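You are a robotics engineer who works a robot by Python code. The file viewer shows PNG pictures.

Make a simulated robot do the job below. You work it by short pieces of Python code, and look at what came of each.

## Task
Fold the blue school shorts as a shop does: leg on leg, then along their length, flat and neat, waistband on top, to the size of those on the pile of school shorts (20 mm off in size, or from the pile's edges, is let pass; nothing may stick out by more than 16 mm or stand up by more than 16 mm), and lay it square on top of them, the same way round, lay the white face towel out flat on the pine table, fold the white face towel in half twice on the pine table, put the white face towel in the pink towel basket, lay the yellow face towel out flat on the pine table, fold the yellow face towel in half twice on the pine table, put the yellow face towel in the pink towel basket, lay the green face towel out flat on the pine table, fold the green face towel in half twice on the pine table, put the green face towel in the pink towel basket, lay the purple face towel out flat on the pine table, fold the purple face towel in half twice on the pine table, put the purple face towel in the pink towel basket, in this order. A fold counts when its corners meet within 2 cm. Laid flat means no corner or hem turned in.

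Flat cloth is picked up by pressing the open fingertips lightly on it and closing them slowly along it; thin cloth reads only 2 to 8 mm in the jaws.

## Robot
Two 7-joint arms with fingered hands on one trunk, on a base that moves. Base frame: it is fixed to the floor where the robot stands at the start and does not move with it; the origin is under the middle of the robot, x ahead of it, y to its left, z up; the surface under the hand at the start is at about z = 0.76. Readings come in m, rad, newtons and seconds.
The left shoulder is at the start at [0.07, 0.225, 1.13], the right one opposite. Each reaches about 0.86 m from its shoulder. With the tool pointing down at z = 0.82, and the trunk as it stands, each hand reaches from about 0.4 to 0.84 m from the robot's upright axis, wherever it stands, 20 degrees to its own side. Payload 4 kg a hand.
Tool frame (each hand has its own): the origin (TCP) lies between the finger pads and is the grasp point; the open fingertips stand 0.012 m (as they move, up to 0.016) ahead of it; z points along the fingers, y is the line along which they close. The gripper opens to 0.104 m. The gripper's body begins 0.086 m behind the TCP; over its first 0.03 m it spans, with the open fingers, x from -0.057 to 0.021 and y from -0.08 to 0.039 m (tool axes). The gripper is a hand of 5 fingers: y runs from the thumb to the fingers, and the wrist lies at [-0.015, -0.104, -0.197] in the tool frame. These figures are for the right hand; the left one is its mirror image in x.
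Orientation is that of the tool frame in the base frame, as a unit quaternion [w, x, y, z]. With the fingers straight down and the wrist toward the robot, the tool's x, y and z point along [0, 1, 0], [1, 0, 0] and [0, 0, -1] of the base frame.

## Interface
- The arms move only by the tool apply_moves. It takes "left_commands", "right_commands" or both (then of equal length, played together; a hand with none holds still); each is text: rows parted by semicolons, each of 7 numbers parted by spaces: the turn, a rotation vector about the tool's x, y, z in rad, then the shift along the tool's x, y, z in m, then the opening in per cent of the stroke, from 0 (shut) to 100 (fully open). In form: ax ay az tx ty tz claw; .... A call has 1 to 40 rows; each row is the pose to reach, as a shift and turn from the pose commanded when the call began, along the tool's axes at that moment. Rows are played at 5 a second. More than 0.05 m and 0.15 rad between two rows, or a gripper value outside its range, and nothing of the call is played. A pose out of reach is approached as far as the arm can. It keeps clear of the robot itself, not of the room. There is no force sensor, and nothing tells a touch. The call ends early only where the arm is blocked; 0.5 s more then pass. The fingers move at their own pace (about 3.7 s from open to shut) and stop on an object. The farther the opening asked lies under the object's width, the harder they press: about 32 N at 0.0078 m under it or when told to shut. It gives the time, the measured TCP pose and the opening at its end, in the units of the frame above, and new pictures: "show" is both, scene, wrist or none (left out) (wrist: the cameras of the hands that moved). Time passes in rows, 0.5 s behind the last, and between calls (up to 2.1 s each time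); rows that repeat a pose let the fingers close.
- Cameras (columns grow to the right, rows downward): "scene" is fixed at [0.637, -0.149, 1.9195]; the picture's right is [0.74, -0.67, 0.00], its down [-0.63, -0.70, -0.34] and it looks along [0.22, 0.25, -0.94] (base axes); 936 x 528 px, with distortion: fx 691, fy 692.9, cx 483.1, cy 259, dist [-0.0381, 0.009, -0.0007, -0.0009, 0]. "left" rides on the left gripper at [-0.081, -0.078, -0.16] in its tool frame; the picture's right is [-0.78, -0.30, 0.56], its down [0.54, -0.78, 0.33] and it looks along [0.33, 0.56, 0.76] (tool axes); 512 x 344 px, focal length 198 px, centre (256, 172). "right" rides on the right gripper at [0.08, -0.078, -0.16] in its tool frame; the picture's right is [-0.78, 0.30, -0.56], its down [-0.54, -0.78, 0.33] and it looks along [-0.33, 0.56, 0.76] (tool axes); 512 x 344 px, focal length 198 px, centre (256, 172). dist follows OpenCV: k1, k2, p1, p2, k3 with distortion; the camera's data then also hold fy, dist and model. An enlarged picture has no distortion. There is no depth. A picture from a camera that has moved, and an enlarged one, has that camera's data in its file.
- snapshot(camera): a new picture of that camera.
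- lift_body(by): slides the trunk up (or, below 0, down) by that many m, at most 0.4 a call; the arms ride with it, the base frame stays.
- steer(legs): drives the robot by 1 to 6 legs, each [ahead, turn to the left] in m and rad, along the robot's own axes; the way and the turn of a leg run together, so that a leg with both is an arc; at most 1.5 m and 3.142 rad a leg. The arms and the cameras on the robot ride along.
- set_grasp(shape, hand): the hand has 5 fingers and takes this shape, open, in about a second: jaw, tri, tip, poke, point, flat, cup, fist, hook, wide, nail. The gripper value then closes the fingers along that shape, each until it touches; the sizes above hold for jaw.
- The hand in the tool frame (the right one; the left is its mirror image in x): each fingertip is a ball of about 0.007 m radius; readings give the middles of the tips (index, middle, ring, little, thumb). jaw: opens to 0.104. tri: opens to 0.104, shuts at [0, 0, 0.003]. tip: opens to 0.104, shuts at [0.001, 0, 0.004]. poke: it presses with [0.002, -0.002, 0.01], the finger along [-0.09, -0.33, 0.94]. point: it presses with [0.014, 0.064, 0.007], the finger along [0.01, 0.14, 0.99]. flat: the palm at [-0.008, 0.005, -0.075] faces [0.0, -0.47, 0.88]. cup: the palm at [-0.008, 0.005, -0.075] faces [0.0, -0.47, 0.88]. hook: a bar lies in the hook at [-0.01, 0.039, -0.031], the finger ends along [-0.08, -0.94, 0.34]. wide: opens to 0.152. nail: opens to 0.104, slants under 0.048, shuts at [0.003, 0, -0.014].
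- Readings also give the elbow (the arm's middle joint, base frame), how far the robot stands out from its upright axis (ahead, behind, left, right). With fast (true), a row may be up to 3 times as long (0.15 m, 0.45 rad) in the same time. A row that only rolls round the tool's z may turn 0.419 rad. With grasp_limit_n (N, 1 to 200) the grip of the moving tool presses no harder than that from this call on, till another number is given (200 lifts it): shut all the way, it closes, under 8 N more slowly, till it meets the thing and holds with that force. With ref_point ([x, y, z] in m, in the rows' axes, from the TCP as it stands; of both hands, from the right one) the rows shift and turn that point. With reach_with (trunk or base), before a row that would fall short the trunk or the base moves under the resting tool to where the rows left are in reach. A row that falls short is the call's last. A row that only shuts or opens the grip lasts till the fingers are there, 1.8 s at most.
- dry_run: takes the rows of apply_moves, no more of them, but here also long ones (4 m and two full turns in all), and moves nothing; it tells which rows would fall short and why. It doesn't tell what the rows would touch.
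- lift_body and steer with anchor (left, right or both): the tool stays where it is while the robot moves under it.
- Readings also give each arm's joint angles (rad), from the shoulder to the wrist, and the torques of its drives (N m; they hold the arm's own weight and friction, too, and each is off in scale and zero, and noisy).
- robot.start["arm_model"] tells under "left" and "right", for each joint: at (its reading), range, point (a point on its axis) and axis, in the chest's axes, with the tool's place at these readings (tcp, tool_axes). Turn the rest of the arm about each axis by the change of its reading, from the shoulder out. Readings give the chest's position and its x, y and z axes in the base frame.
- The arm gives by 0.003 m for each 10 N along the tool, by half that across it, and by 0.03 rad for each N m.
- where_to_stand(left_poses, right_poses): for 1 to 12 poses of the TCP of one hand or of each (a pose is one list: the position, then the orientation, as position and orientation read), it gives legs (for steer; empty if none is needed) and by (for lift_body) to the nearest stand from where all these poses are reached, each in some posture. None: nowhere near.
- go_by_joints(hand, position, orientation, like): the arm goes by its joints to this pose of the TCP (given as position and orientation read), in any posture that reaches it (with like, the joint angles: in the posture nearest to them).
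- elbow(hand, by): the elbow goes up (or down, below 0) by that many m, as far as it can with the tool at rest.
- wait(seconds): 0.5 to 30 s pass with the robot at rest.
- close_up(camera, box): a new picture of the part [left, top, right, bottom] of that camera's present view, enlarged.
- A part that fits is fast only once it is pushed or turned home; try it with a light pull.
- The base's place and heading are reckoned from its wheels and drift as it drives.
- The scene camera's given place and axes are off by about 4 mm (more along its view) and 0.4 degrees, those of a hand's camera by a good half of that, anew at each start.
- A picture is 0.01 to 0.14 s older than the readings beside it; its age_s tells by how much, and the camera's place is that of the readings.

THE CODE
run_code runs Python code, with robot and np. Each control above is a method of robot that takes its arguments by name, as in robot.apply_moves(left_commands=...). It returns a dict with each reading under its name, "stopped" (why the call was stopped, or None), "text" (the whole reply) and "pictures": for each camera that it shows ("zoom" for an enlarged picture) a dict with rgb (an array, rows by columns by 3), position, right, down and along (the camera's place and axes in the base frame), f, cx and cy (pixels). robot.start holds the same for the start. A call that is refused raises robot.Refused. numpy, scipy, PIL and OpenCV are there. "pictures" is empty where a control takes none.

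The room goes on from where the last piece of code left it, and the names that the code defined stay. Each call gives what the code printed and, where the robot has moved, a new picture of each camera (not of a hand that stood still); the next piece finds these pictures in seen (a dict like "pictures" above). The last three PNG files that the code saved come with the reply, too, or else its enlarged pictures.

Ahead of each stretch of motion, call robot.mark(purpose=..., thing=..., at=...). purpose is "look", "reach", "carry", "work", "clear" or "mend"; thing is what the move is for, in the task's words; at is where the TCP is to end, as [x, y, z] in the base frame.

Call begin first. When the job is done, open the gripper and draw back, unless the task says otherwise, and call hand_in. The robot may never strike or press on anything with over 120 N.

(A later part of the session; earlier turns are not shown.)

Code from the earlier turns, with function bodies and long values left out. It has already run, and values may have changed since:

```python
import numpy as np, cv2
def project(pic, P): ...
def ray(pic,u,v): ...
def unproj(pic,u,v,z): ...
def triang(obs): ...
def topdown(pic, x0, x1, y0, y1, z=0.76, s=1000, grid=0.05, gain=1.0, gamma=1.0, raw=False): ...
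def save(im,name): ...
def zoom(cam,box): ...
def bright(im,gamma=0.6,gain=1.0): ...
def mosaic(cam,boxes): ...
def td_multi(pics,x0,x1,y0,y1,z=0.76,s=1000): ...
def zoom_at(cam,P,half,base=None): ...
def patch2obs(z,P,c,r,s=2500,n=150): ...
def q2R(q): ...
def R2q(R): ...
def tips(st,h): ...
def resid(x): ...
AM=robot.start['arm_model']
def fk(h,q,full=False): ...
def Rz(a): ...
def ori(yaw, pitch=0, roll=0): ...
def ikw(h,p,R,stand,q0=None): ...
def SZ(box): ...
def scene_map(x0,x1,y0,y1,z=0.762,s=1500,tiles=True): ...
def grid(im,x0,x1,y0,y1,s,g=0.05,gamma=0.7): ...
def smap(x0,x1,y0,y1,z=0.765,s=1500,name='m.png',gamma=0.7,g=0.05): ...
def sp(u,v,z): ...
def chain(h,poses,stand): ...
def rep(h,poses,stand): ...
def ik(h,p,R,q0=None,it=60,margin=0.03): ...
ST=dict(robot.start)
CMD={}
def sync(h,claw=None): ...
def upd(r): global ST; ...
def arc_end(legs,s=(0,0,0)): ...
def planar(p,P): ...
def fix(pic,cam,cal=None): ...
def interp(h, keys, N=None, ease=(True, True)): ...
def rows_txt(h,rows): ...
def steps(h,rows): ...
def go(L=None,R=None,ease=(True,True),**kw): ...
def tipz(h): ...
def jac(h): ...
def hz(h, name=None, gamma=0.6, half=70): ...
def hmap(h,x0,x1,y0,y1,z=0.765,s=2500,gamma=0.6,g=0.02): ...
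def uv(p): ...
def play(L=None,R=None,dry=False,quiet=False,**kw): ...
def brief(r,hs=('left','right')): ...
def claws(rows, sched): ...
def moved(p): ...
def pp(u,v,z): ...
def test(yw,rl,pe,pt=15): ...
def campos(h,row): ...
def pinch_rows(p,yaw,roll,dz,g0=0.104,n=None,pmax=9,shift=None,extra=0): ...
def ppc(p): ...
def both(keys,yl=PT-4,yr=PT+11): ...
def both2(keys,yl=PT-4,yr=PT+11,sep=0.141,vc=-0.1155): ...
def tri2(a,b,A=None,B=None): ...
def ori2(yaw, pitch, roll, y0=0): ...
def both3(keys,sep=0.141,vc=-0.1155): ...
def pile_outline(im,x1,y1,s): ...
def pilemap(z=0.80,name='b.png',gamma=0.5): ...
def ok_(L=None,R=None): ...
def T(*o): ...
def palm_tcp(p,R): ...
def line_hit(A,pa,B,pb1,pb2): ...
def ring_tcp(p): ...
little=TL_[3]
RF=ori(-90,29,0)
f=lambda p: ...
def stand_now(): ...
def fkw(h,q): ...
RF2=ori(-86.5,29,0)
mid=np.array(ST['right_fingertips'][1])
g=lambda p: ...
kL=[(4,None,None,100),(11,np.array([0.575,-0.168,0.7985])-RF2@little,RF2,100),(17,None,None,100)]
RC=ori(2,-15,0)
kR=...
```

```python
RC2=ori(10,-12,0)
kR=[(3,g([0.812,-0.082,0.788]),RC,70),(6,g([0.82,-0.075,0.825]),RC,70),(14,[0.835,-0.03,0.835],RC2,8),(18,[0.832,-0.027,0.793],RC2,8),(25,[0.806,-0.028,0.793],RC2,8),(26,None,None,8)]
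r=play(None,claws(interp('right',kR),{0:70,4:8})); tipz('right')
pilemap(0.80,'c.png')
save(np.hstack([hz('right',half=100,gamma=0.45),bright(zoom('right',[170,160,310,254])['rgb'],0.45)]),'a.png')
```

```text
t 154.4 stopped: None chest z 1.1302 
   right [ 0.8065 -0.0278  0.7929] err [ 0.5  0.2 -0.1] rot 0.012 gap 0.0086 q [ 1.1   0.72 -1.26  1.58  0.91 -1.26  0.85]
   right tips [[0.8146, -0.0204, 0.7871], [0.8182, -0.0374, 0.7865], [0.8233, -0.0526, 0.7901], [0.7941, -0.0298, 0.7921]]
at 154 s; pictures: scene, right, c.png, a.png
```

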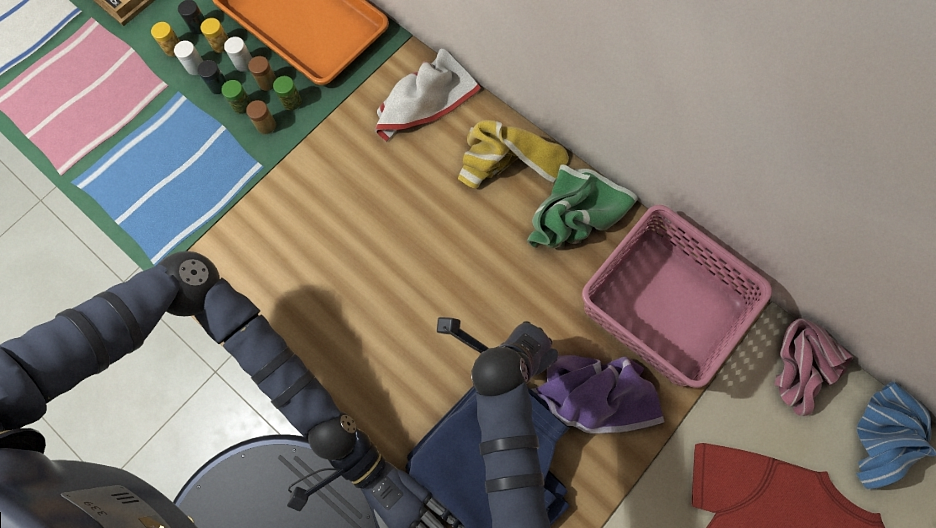

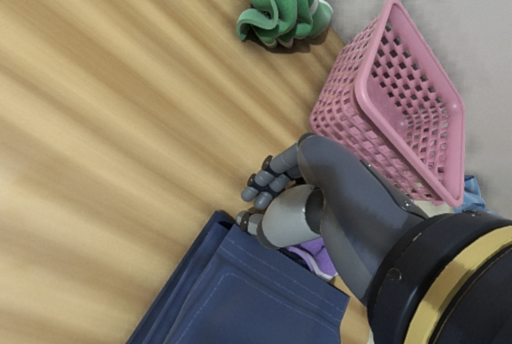

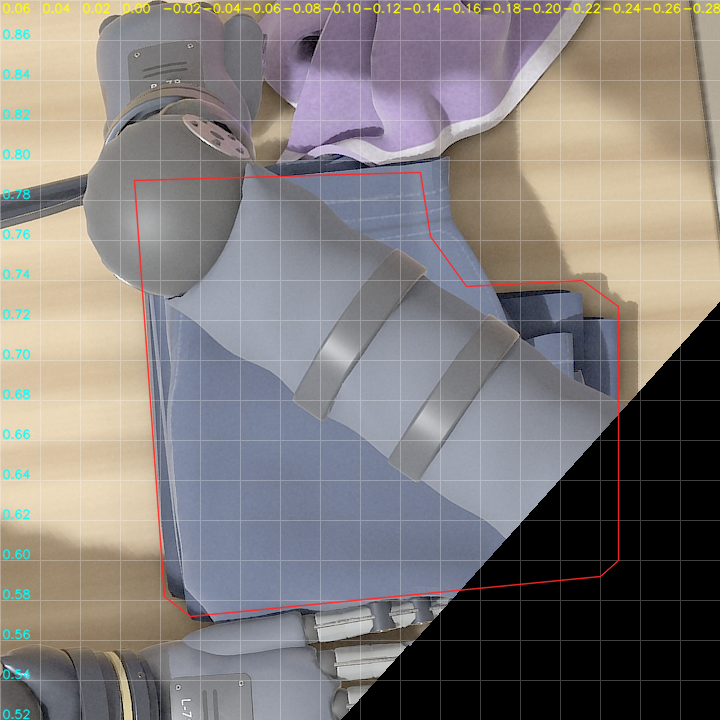

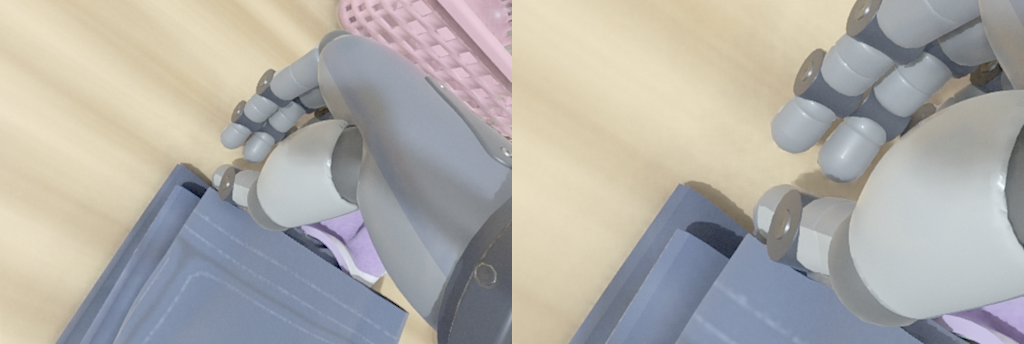

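```python
robot.mark(purpose='clear',thing='blue school shorts',at=[0.62,0.2,0.88])
pl,Rl,_=CMD['left']; pr,Rr_,_=CMD['right']
kL=[(3,pl+[-0.018,0,0.002],Rl,100),(8,pl+[-0.015,0.04,0.07],ori(-80,28),100),(22,[0.64,0.20,0.88],ori(-15,20),100)]
kR=[(3,pr+[0.014,0,0.004],Rr_,8),(8,pr+[0.01,-0.02,0.08],ori(12,-8),8),(22,[0.70,-0.33,0.96],ori(25,0),8)]
r=play(interp('left',kL),interp('right',kR))
r=upd(robot.set_grasp(shape='jaw',hand='left')); sync('left',100)
pilemap(0.80,'c.png')
save(pile_outline(hmap('right',0.52,0.88,-0.30,0.06,z=0.80,s=2000,gamma=0.5),0.88,0.06,2000),'a.png')
save(bright(zoom('left',[362,120,512,300])['rgb'],0.4),'b.png')
```

```text
t 159.3 stopped: None chest z 1.1297 
   left [0.641  0.2001 0.8802] err [1.  0.1 0.2] rot 0.009 gap 0.0000 q [ 0.97  0.76 -1.33  2.34  0.25 -1.26  1.15]
   right [ 0.6989 -0.3301  0.9593] err [-1.1 -0.1 -0.7] rot 0.006 gap 0.0086 q [ 1.09  1.76 -1.08  1.9   1.75 -0.92 -0.15]
at 160 s; pictures: scene, right, left, c.png, a.png, b.png
```

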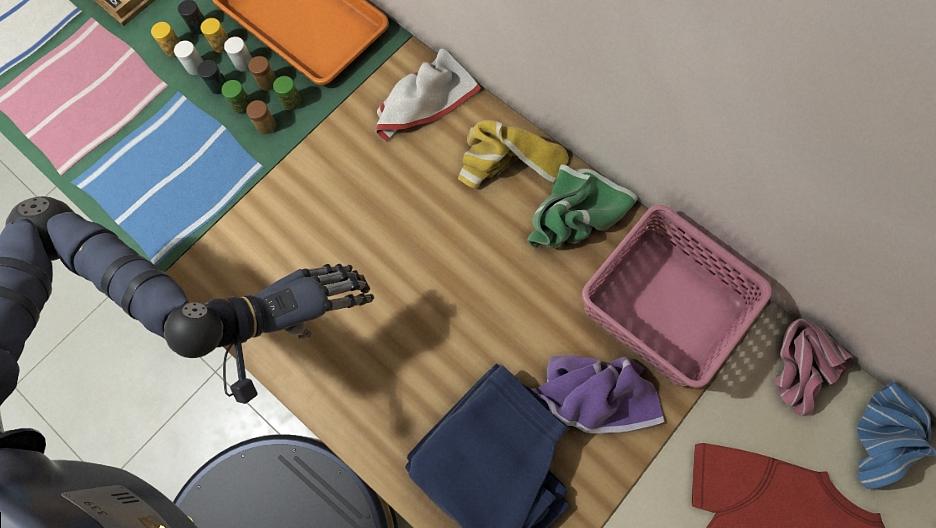

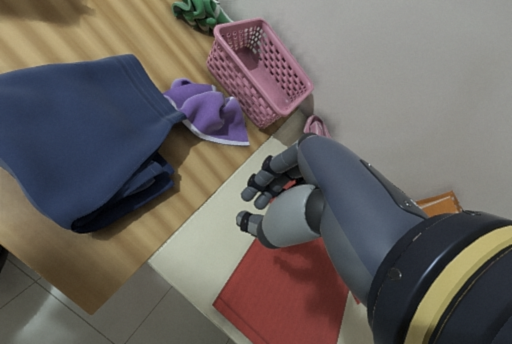

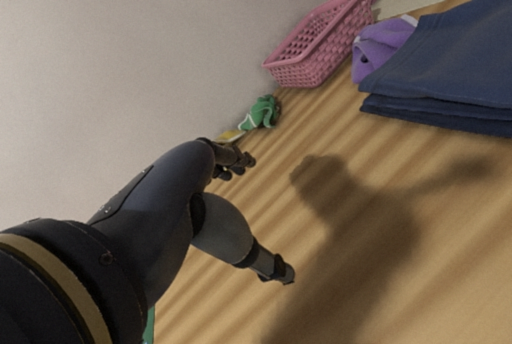

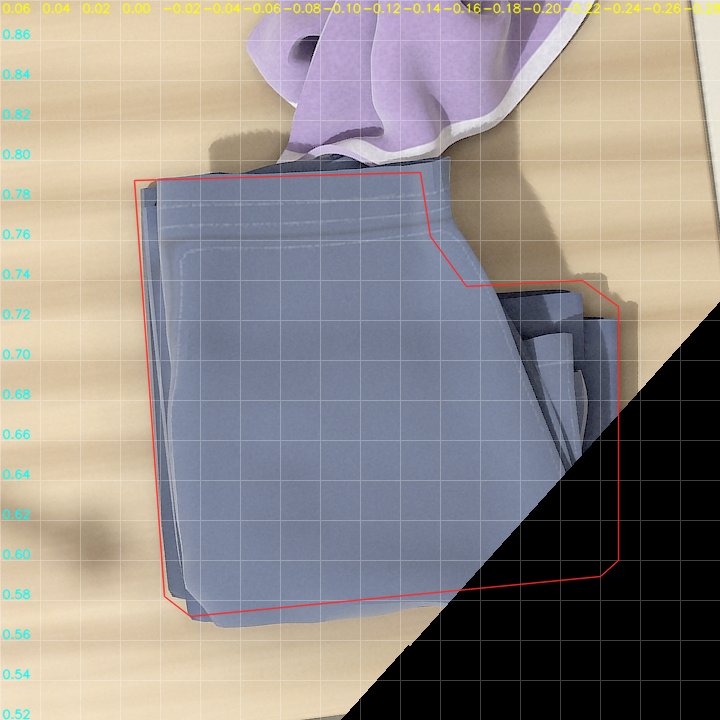

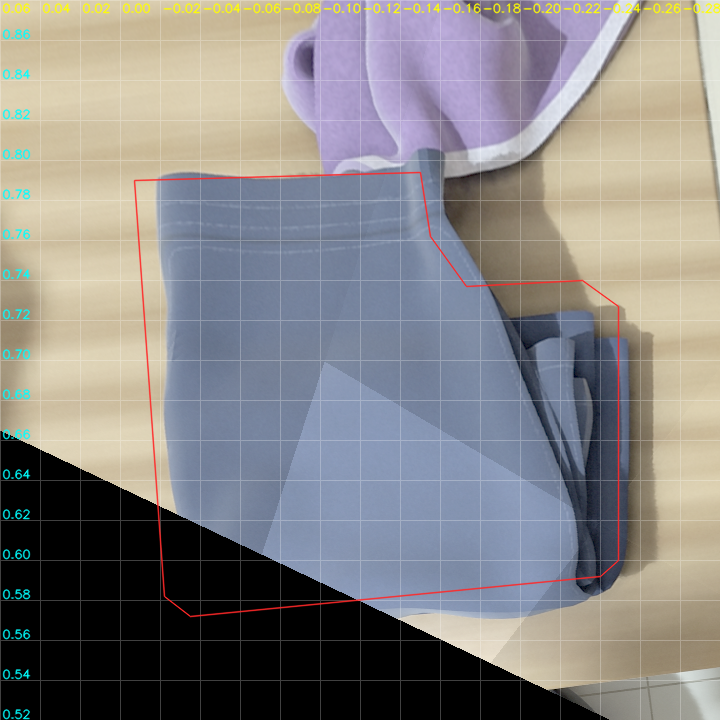

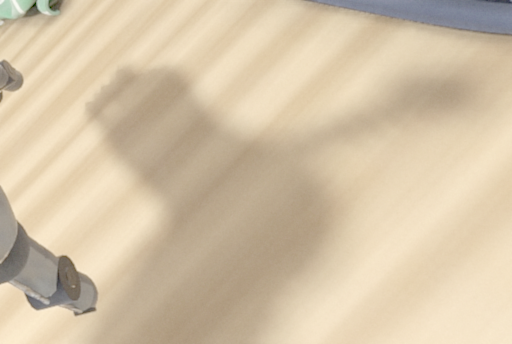

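```python
Ze=fix(zoom('scene',[462,352,618,440]),'scene'); save(bright(Ze['rgb'],0.33),'a.png')
Zb=fix(zoom('right',[130,75,216,133]),'right'); Zl2=fix(zoom('left',[340,20,460,101]),'left')
Zc=fix(zoom('right',[60,140,200,234]),'right'); Zd=fix(zoom('right',[120,100,206,158]),'right')
save(np.vstack([np.hstack([bright(Zb['rgb'],0.35),bright(Zl2['rgb'],0.35)]),np.hstack([bright(Zc['rgb'],0.35),bright(Zd['rgb'],0.33)])]),'b.png')
```

```text
at 160 s; pictures: a.png, b.png
```

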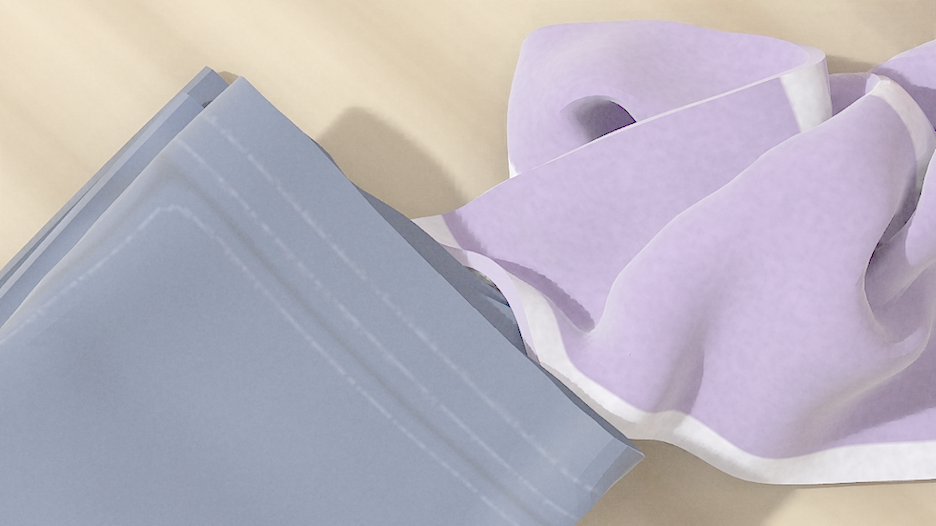

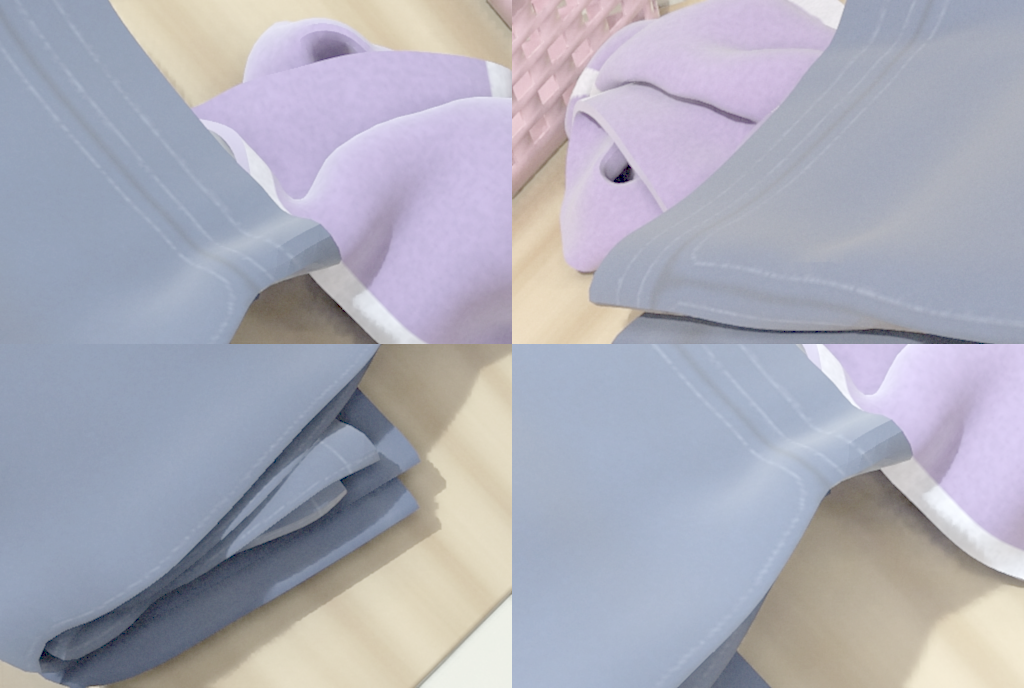

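```python
print('curl',T((Zb,320,224),(Ze,625,445)),T((Zb,340,262),(Ze,644,456)))
robot.mark(purpose='work',thing='blue school shorts',at=[0.816,-0.116,0.79])
RC2=ori(10,-4,0)
kR=[(11,[0.833,-0.125,0.85],RC2,8),(16,[0.833,-0.117,0.790],RC2,8),(22,[0.813,-0.118,0.790],RC2,8),(24,None,None,8)]
r=play(None,interp('right',kR)); tipz('right')
a=bright(zoom('right',[170,160,330,268])['rgb'],0.4)
robot.mark(purpose='clear',thing='blue school shorts',at=[0.72,-0.3,0.96])
kR=[(5,[0.85,-0.116,0.789],RC2,8),(10,[0.855,-0.13,0.87],RC2,8),(21,[0.72,-0.31,0.96],ori(25,0),8)]
r=play(None,interp('right',kR))
pilemap(0.795,'c.png',0.45)
save(np.hstack([a,bright(zoom('right',[100,60,250,161])['rgb'],0.4)]),'a.png')
```

```text
curl [ 0.7958 -0.1581  0.8167] pile-frame [ 0.2125 -0.1522  0.8167] res 0.0021 [ 0.8005 -0.1648  0.8043] pile-frame [ 0.2167 -0.1593  0.8043] res 0.0005
t 165.7 stopped: None chest z 1.1308 
   right [ 0.8129 -0.1174  0.79  ] err [-0.1  0.6  0. ] rot 0.007 gap 0.0093 q [ 1.    0.97 -1.22  1.7   0.84 -1.04  0.8 ]
   right tips [[0.8217, -0.1099, 0.7856], [0.8255, -0.1268, 0.7851], [0.8301, -0.142, 0.7891], [0.8008, -0.1194, 0.7874]]
t 170.2 stopped: None chest z 1.1292 
   right [ 0.7191 -0.3095  0.9598] err [-0.9  0.5 -0.2] rot 0.003 gap 0.0095 q [ 1.1   1.67 -1.05  1.88  1.68 -0.96 -0.07]
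at 170 s; pictures: scene, right, c.png, a.png
```

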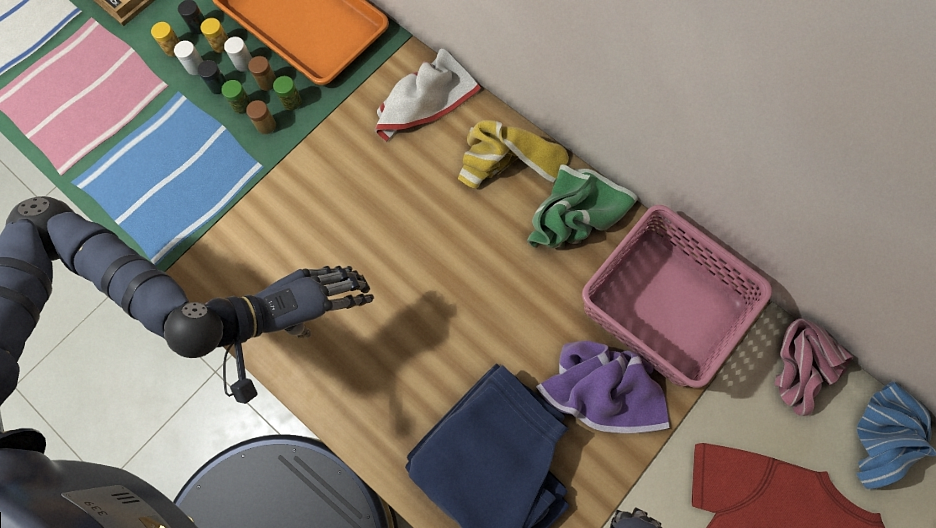

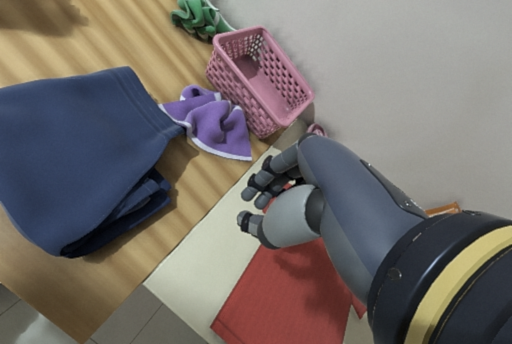

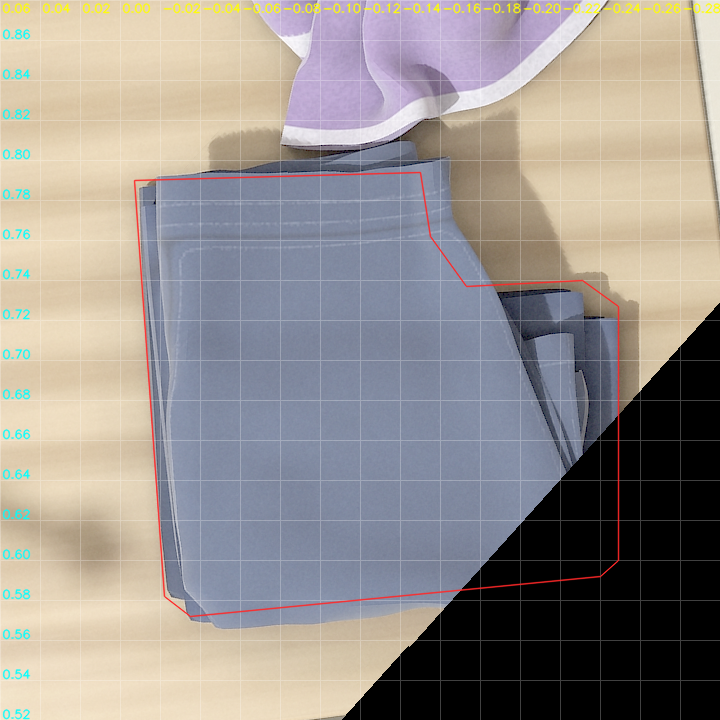

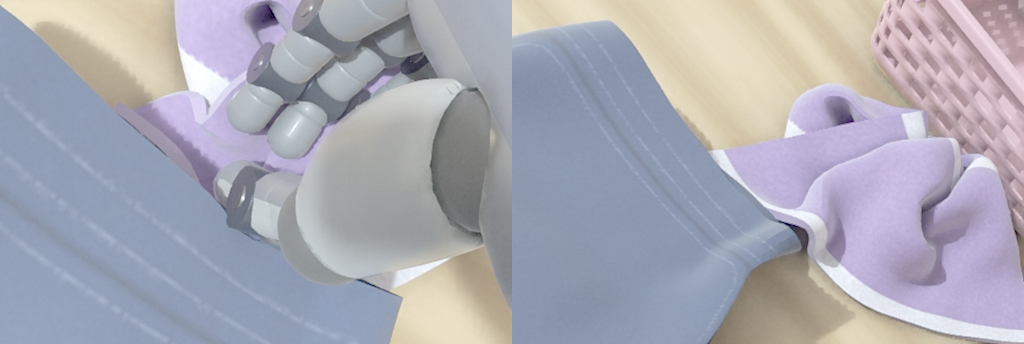

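```python
st=stand_now(); print(st)
def chain2(h,poses,stand,q=None):
    q=q if q is not None else ST[h+'_joint angles']; out=[]
    for p,R in poses:
        q,e,P=ikw(h,p,R,stand,q); lo,hi=np.array(AM[h]['range']).T; m=np.minimum(q-lo,hi-q)
        out.append('%.0f/j%d %.2f'%(e*1000,m.argmin()+1,m.min()))
    return '  '.join(out)
for dx,dz in ((0,0),(0,0.1),(0,0.18),(-0.08,0.0),(-0.08,0.08),(-0.12,0.05)):
    s=(st[0]+dx,st[1]+dx*0.158,st[2],st[3]+dz)
    poses=[((0.82,-0.1,0.79),ori(6,-35)),((0.79,-0.1,0.80),ori(6,-35)),((0.72,-0.105,0.92),ori(6,-15)),((0.6,-0.115,0.98),ori(6,0)),((0.53,-0.12,0.93),ori(6,0)),((0.6,-0.115,1.15),ori(6,15))]
    print(dx,dz,'R',chain2('right',poses,s))
    print('      L',chain2('left',[((0.52,-0.12,0.73),ori(-87,29)),((0.60,-0.11,0.74),ori(-87,29))],s))
```

```text
(0.1889, 0.077, np.float64(8.974413738532906), 1.1292)
0 0 R 0/j6 0.60  0/j6 0.60  0/j4 0.51  26/j4 0.03  84/j4 0.03  2/j4 0.03
      L 0/j2 0.46  0/j2 0.39
0 0.1 R 0/j6 0.72  0/j6 0.69  0/j4 0.55  28/j4 0.03  67/j4 0.03  50/j4 0.03
      L 0/j2 0.40  0/j2 0.34
0 0.18 R 0/j4 0.44  0/j4 0.81  0/j4 0.66  1/j4 0.03  18/j4 0.03  69/j4 0.03
      L 0/j2 0.31  0/j2 0.14
-0.08 0.0 R 5/j4 0.09  0/j6 0.56  0/j6 0.62  0/j4 0.18  24/j4 0.03  0/j4 0.22
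      L 0/j2 0.39  0/j2 0.35
-0.08 0.08 R 31/j4 0.13  0/j4 0.35  0/j6 0.67  0/j4 0.17  13/j4 0.03  0/j4 0.08
      L 0/j2 0.35  0/j2 0.23
-0.12 0.05 R 56/j4 0.16  34/j4 0.12  0/j6 0.66  0/j4 0.31  0/j4 0.08  0/j4 0.25
      L 0/j2 0.34  0/j2 0.15
at 170 s; pictures: none, as the robot has not moved
```

```python
for hd,dz in ((9,0),(9,0.1),(9,0.16),(0,0),(0,0.06),(-5,0.03)):
    s=(st[0],st[1],hd,st[3]+dz)
    for pit in (-15,-30):
        poses=[((0.83,-0.1,0.79),ori(6,-33)),((0.79,-0.1,0.80),ori(6,-33)),((0.72,-0.105,0.92),ori(6,pit)),((0.6,-0.115,0.98),ori(6,pit)),((0.535,-0.12,0.93),ori(6,pit))]
        print(hd,dz,pit,'R',chain2('right',poses,s))
```

```text
9 0 -15 R 0/j6 0.62  0/j6 0.62  0/j4 0.51  0/j4 0.11  38/j4 0.03
9 0 -30 R 0/j6 0.62  0/j6 0.62  0/j6 0.53  0/j4 0.31  0/j4 0.06
9 0.1 -15 R 0/j6 0.75  0/j6 0.71  0/j4 0.55  0/j4 0.08  28/j4 0.03
9 0.1 -30 R 0/j6 0.75  0/j6 0.71  0/j6 0.61  0/j4 0.28  0/j4 0.09
9 0.16 -15 R 0/j4 0.56  0/j6 0.84  0/j4 0.63  0/j4 0.13  4/j4 0.03
9 0.16 -30 R 0/j4 0.56  0/j6 0.84  0/j6 0.65  0/j4 0.32  0/j4 0.17
0 0 -15 R 0/j6 0.60  0/j6 0.61  0/j6 0.62  0/j4 0.22  12/j4 0.03
0 0 -30 R 0/j6 0.60  0/j6 0.61  0/j6 0.56  0/j4 0.43  0/j4 0.17
0 0.06 -15 R 0/j4 0.61  0/j6 0.65  0/j6 0.65  0/j4 0.20  10/j4 0.03
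0 0.06 -30 R 0/j4 0.61  0/j6 0.65  0/j6 0.60  0/j4 0.41  0/j4 0.18
-5 0.03 -15 R 0/j4 0.44  0/j6 0.62  0/j6 0.65  0/j4 0.28  0/j4 0.04
-5 0.03 -30 R 0/j4 0.44  0/j6 0.62  0/j6 0.58  0/j4 0.49  0/j4 0.24
at 170 s; pictures: none, as the robot has not moved
```

```python
robot.mark(purpose='mend',thing='blue school shorts',at=[0.795,-0.095,0.79])
r=upd(robot.set_grasp(shape='flat',hand='left')); sync('left',100)
RC=ori(6,-33); mid=np.array([-0.011,0.034,0.004]); g=lambda p: np.array(p)-RC@mid
kL=[(10,np.array([0.60,0.0,0.87])-ori(-65,27)@little,ori(-65,27),100),(18,np.array([0.55,-0.16,0.85])-RF2@little,RF2,100),(23,np.array([0.556,-0.175,0.7975])-RF2@little,RF2,100)]
kR=[(13,g([0.828,-0.115,0.84]),RC,50),(18,g([0.828,-0.11,0.776]),RC,50),(24,g([0.875,-0.108,0.776]),RC,50),(27,g([0.862,-0.108,0.803]),RC,50),(31,g([0.823,-0.11,0.798]),RC,50),(35,g([0.819,-0.11,0.772]),RC,50)]
r=play(interp('left',kL,35),claws(interp('right',kR),{0:50})); tipz('right')
save(np.hstack([hz('right',half=90,gamma=0.42),bright(zoom('right',[200,130,320,211])['rgb'],0.42)]),'a.png')
```

```text
t 178.5 stopped: None chest z 1.1297 
   left [ 0.4987 -0.1305  0.7299] err [-0.1 -0.3  1.1] rot 0.010 gap 0.0960 q [ 1.    0.06 -1.91  1.63  0.36 -0.17  0.63]
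   right [ 0.7917 -0.1011  0.7935] err [ 0.   0.7 -0.4] rot 0.006 gap 0.0509 q [ 1.15  0.72 -1.22  1.31  1.22 -1.49  0.59]
   right tips [[0.817, -0.0918, 0.7716], [0.8187, -0.1101, 0.7717], [0.8222, -0.1268, 0.7755], [0.7618, -0.1043, 0.8097]]
at 179 s; pictures: scene, right, left, a.png
```

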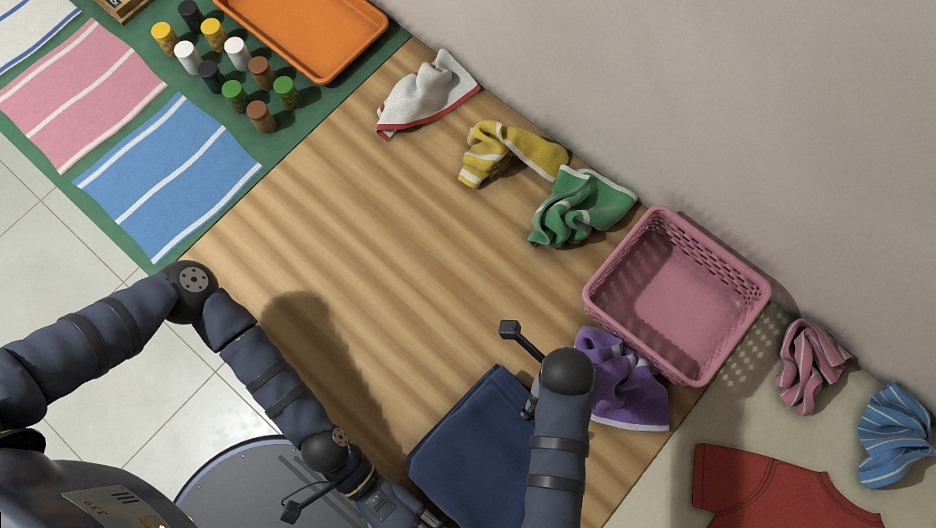

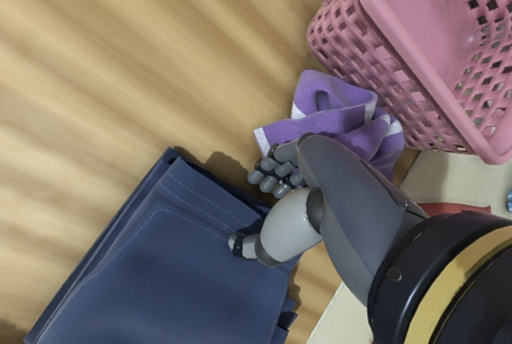

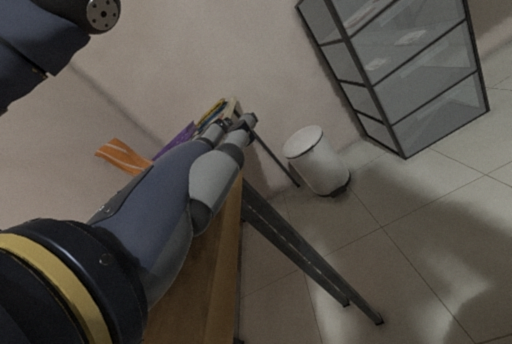

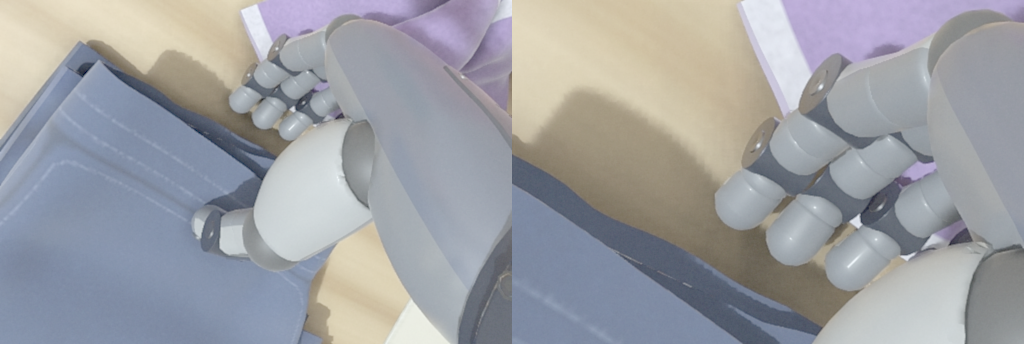

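```python
kR=[(4,g([0.801,-0.111,0.7705]),RC,50),(8,g([0.797,-0.111,0.789]),RC,50),(12,g([0.783,-0.112,0.792]),RC,50)]
r=play(None,interp('right',kR)); tipz('right')
save(np.hstack([hz('right',half=90,gamma=0.42),bright(zoom('right',[200,140,320,221])['rgb'],0.38)]),'a.png')
```

```text
t 181.4 stopped: None chest z 1.1298 
   right [ 0.7564 -0.1034  0.8139] err [0.7 0.4 0. ] rot 0.005 gap 0.0521 q [ 1.15  0.82 -1.23  1.51  1.24 -1.52  0.7 ]
   right tips [[0.7817, -0.0941, 0.792], [0.7836, -0.1116, 0.7919], [0.7875, -0.1272, 0.796], [0.7265, -0.1066, 0.83]]
at 181 s; pictures: scene, right, a.png
```

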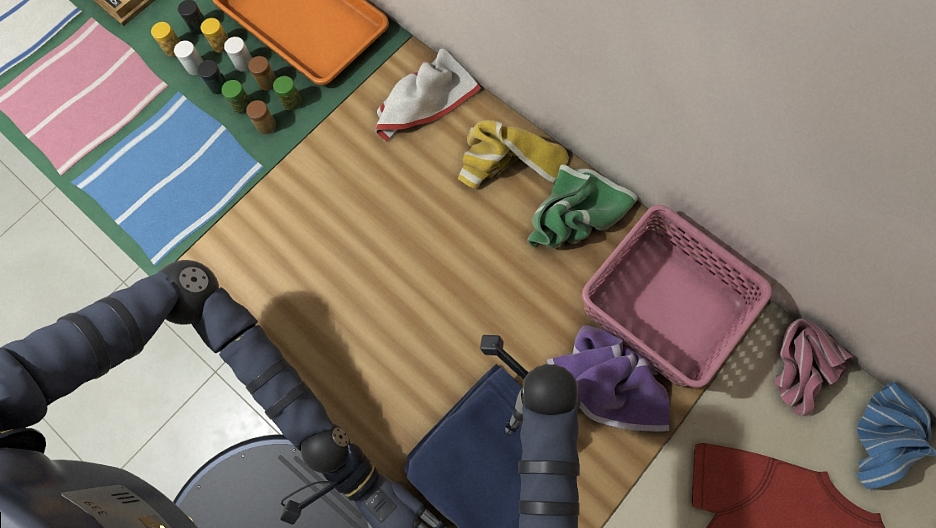

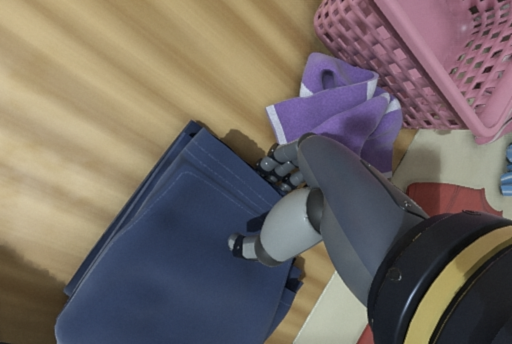

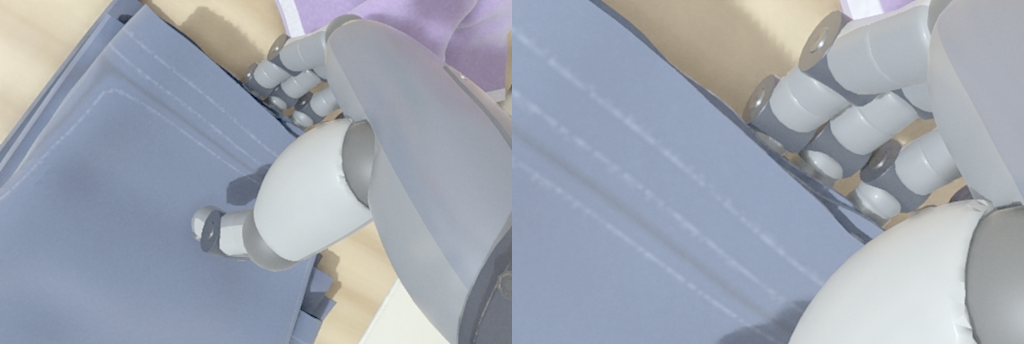

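```python
p0=CMD['right'][0].copy(); yv=RC[:,1]
Rr=[(p0+yv*0.018*min(1,(i+0.5)/9),RC,0) for i in range(1,12)]
L=interp('left',[(11,np.array([0.5665,-0.175,0.7975])-RF2@little,RF2,100)])
r=play(L,Rr,grasp_limit_n=12); tipz('right'); print(ST['right_fingertips'])
a=bright(zoom('right',[190,140,330,234])['rgb'],0.4)
sh=np.array([0.0155,0.0015,0])
r=go([(7,CMD['left'][0]+sh+[0.003,0,0],RF2,100)],[(7,CMD['right'][0]+sh+[0.002,0,-0.002],RC,0)])
save(np.hstack([a,hz('right',half=120,gamma=0.42)]),'a.png')
pilemap(0.795,'c.png',0.45)
```

```text
t 184.2 stopped: None chest z 1.1298 
   left [ 0.5092 -0.1304  0.7297] err [-0.1 -0.2  0.9] rot 0.009 gap 0.0960 q [ 1.03  0.05 -1.92  1.6   0.38 -0.13  0.63]
   right [ 0.7704 -0.1012  0.8049] err [-0.3  1.   0.8] rot 0.006 gap 0.0000 q [ 1.15  0.78 -1.23  1.43  1.24 -1.51  0.66]
   right tips [[0.7716, -0.0929, 0.7986], [0.7727, -0.1133, 0.7981], [0.7726, -0.1293, 0.8047], [0.7589, -0.1026, 0.8079]]
[[0.0081, 0.0051, 0.0042], [-0.0123, 0.0046, 0.0051], [-0.0282, -0.0005, 0.0004], [-0.0417, 0.0021, -0.0113], [-0.0002, -0.0113, 0.0038]]
t 186.1 stopped: None chest z 1.1298 
   left [ 0.5271 -0.1293  0.7307] err [-0.7 -0.6  1.9] rot 0.012 gap 0.0960 q [ 1.08  0.03 -1.94  1.56  0.41 -0.08  0.65]
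   right [ 0.788  -0.1     0.8034] err [-0.2  0.7  1.3] rot 0.006 gap 0.0000 q [ 1.17  0.73 -1.23  1.34  1.23 -1.5   0.61]
at 186 s; pictures: scene, right, left, a.png, c.png
```

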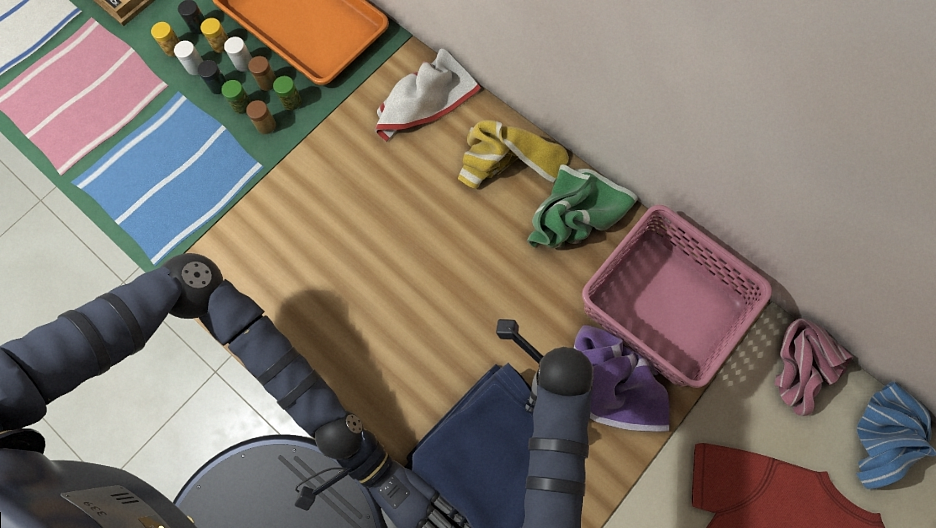

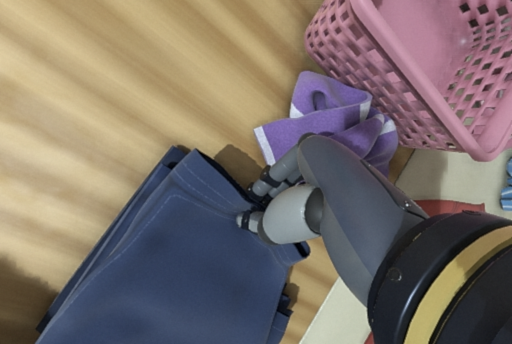

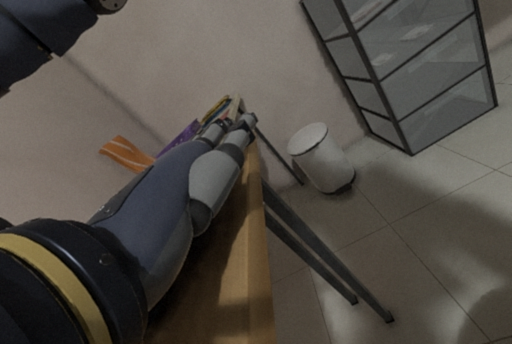

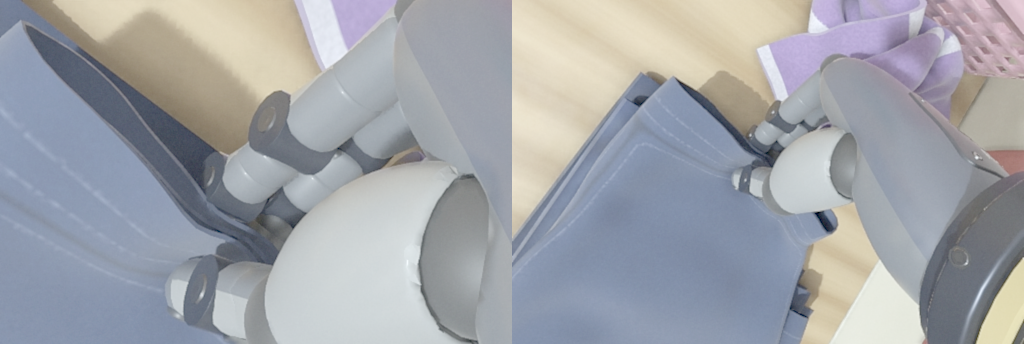

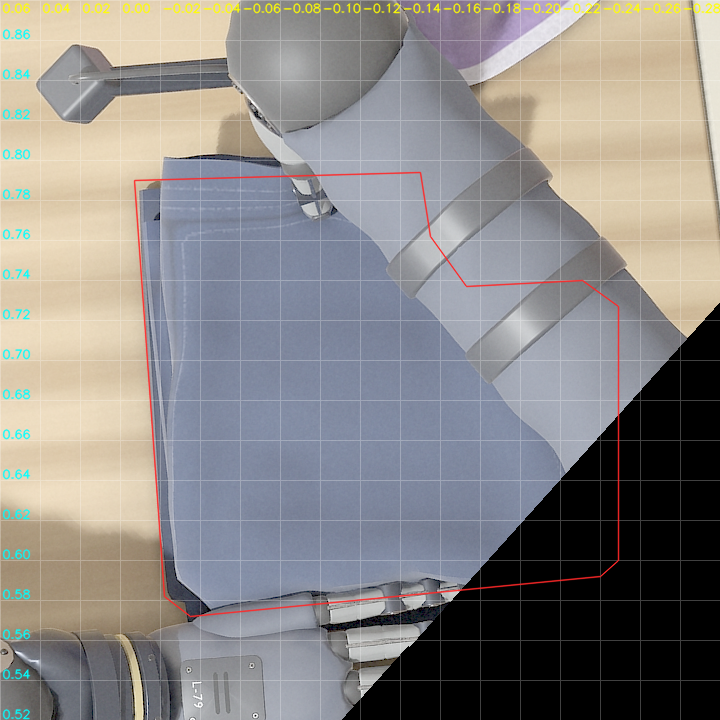

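```python
Zb=fix(zoom('right',[240,250,380,344]),'right'); Zc=fix(zoom('right',[130,130,230,197]),'right')
save(np.hstack([bright(Zb['rgb'],0.4),bright(Zc['rgb'],0.4)]),'a.png')
save(hmap('right',0.66,0.82,-0.28,0.02,z=0.785,s=2500,gamma=0.42),'b.png')
Ze=fix(zoom('scene',[420,350,576,438]),'scene'); save(bright(Ze['rgb'],0.4),'c.png')
```

```text
at 186 s; pictures: a.png, b.png, c.png
```

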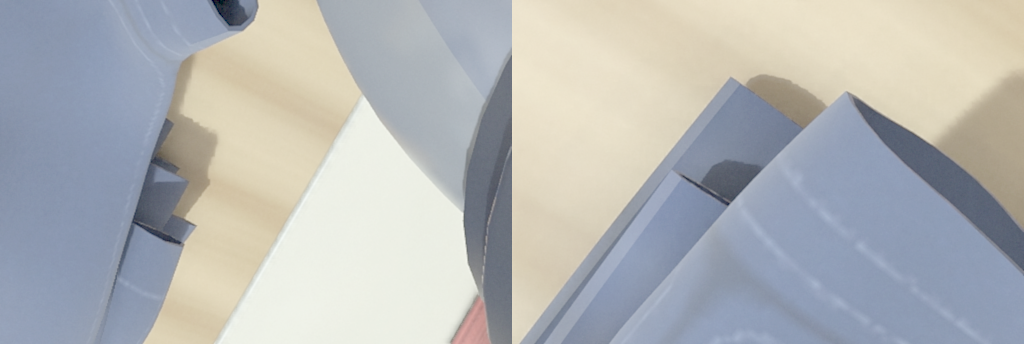

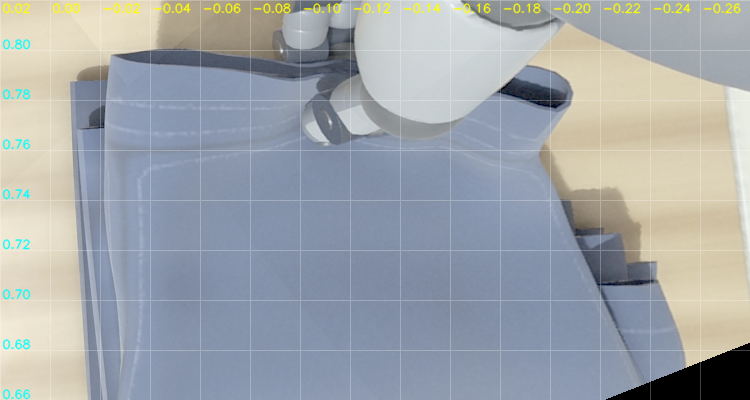

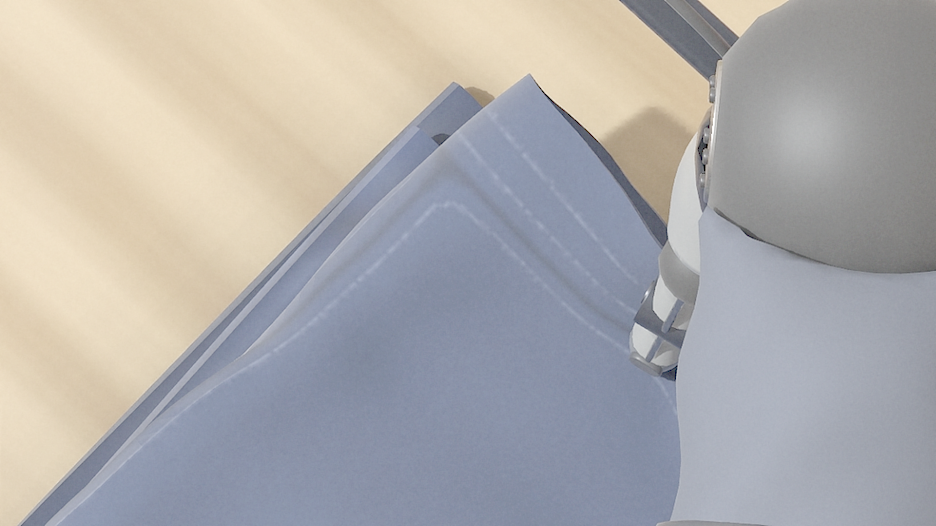

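```python
F=lambda p: np.array(p)-RF2@little
pr=CMD['right'][0].copy()
kL=[(4,F([0.551,-0.17,0.802]),RF2,100),(8,F([0.549,-0.17,0.780]),RF2,100),(16,F([0.5785,-0.168,0.780]),RF2,100),(17,None,None,100),(20,F([0.562,-0.168,0.782]),RF2,100)]
kR=[(4,pr+[0,0,0.007],RC,0),(11,None,None,0),(16,pr+[0.013,0.001,0.007],RC,0),(20,None,None,0)]
r=go(kL,kR)
pilemap(0.79,'c.png',0.45)
save(hmap('right',0.66,0.84,-0.28,0.02,z=0.785,s=2500,gamma=0.42),'b.png')
```

```text
t 190.5 stopped: None chest z 1.1298 
   left [ 0.505  -0.1233  0.714 ] err [ 0.2 -0.1  0.7] rot 0.003 gap 0.0960 q [ 1.    0.06 -1.93  1.59  0.37 -0.11  0.61]
   right [ 0.8016 -0.099   0.8088] err [ 0.4  0.7 -0.3] rot 0.006 gap 0.0000 q [ 1.19  0.7  -1.22  1.27  1.23 -1.51  0.57]
at 191 s; pictures: scene, right, left, c.png, b.png
```

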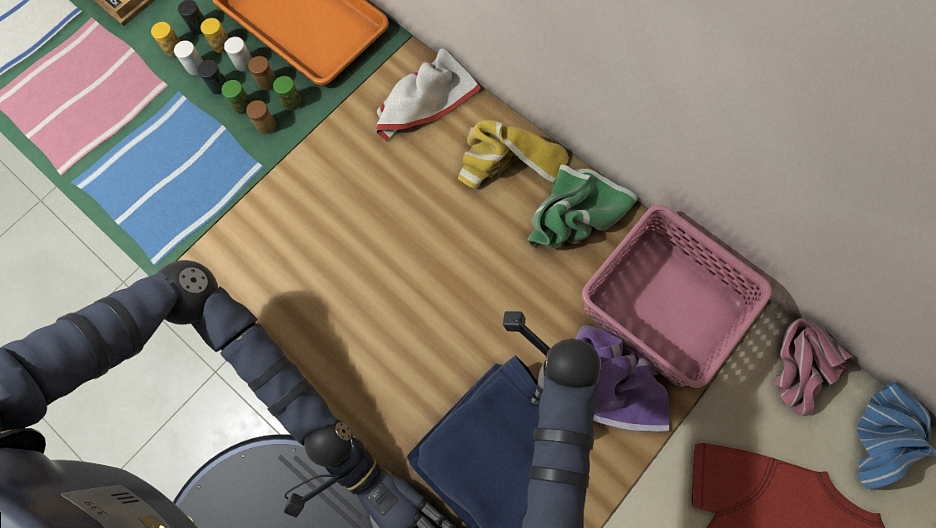

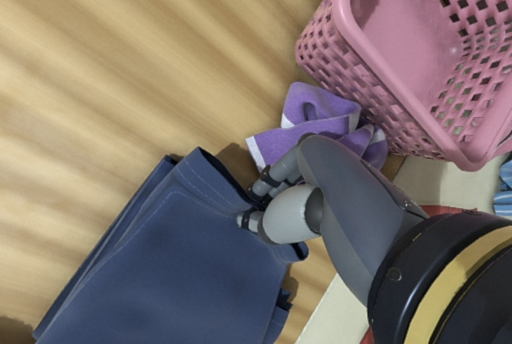

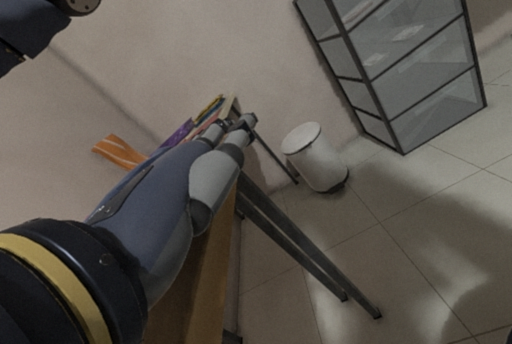

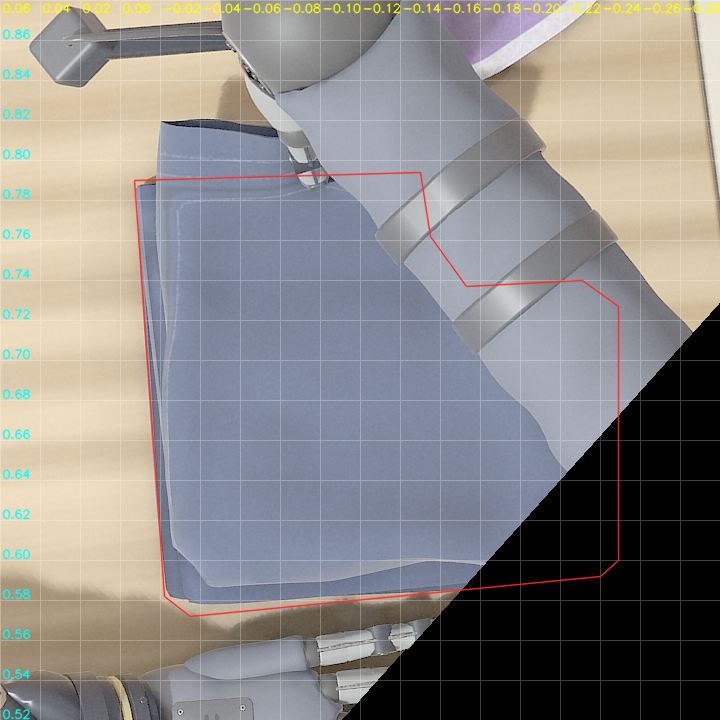

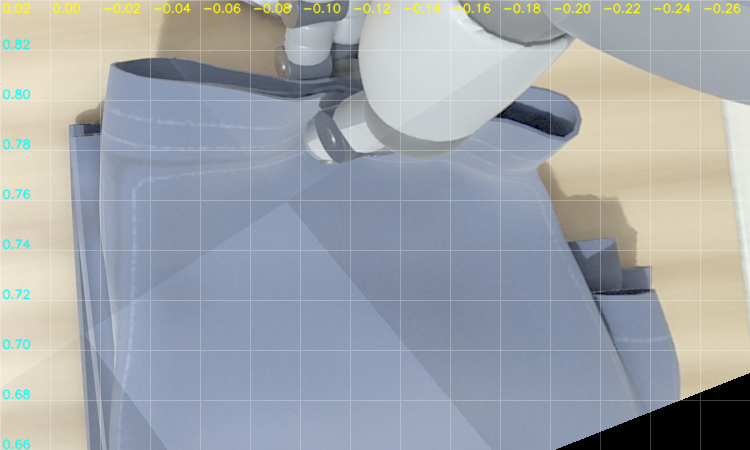

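```python
kL=[(3,F([0.553,-0.165,0.80]),RF2,100),(14,F([0.55,0.06,0.85]),ori(-80,29),100)]
kR=[(3,[0.795,-0.099,0.82],RC,0),(9,[0.737,-0.101,0.908],RC,0),(16,[0.635,-0.106,0.985],RC,0),(20,[0.577,-0.11,0.975],RC,0),(24,[0.535,-0.112,0.933],RC,0)]
r=play(interp('left',kL,24),interp('right',kR))
pilemap(0.79,'c.png',0.45)
save(np.hstack([bright(zoom('right',[40,0,400,242])['rgb'],0.42),bright(zoom('left',[130,0,430,202])['rgb'],0.42)]),'a.png')
```

```text
t 195.7 stopped: None chest z 1.1289 
   left [0.4931 0.1042 0.7812] err [ 0.3 -0.6 -0.1] rot 0.004 gap 0.0960 q [ 1.23  0.79 -2.03  2.15  0.37 -0.    0.57]
   right [ 0.535  -0.1111  0.9329] err [ 0.   0.9 -0.1] rot 0.006 gap 0.0000 q [ 1.28  1.23 -1.14  2.42  1.56 -1.72  1.22]
at 196 s; pictures: scene, right, left, c.png, a.png
```

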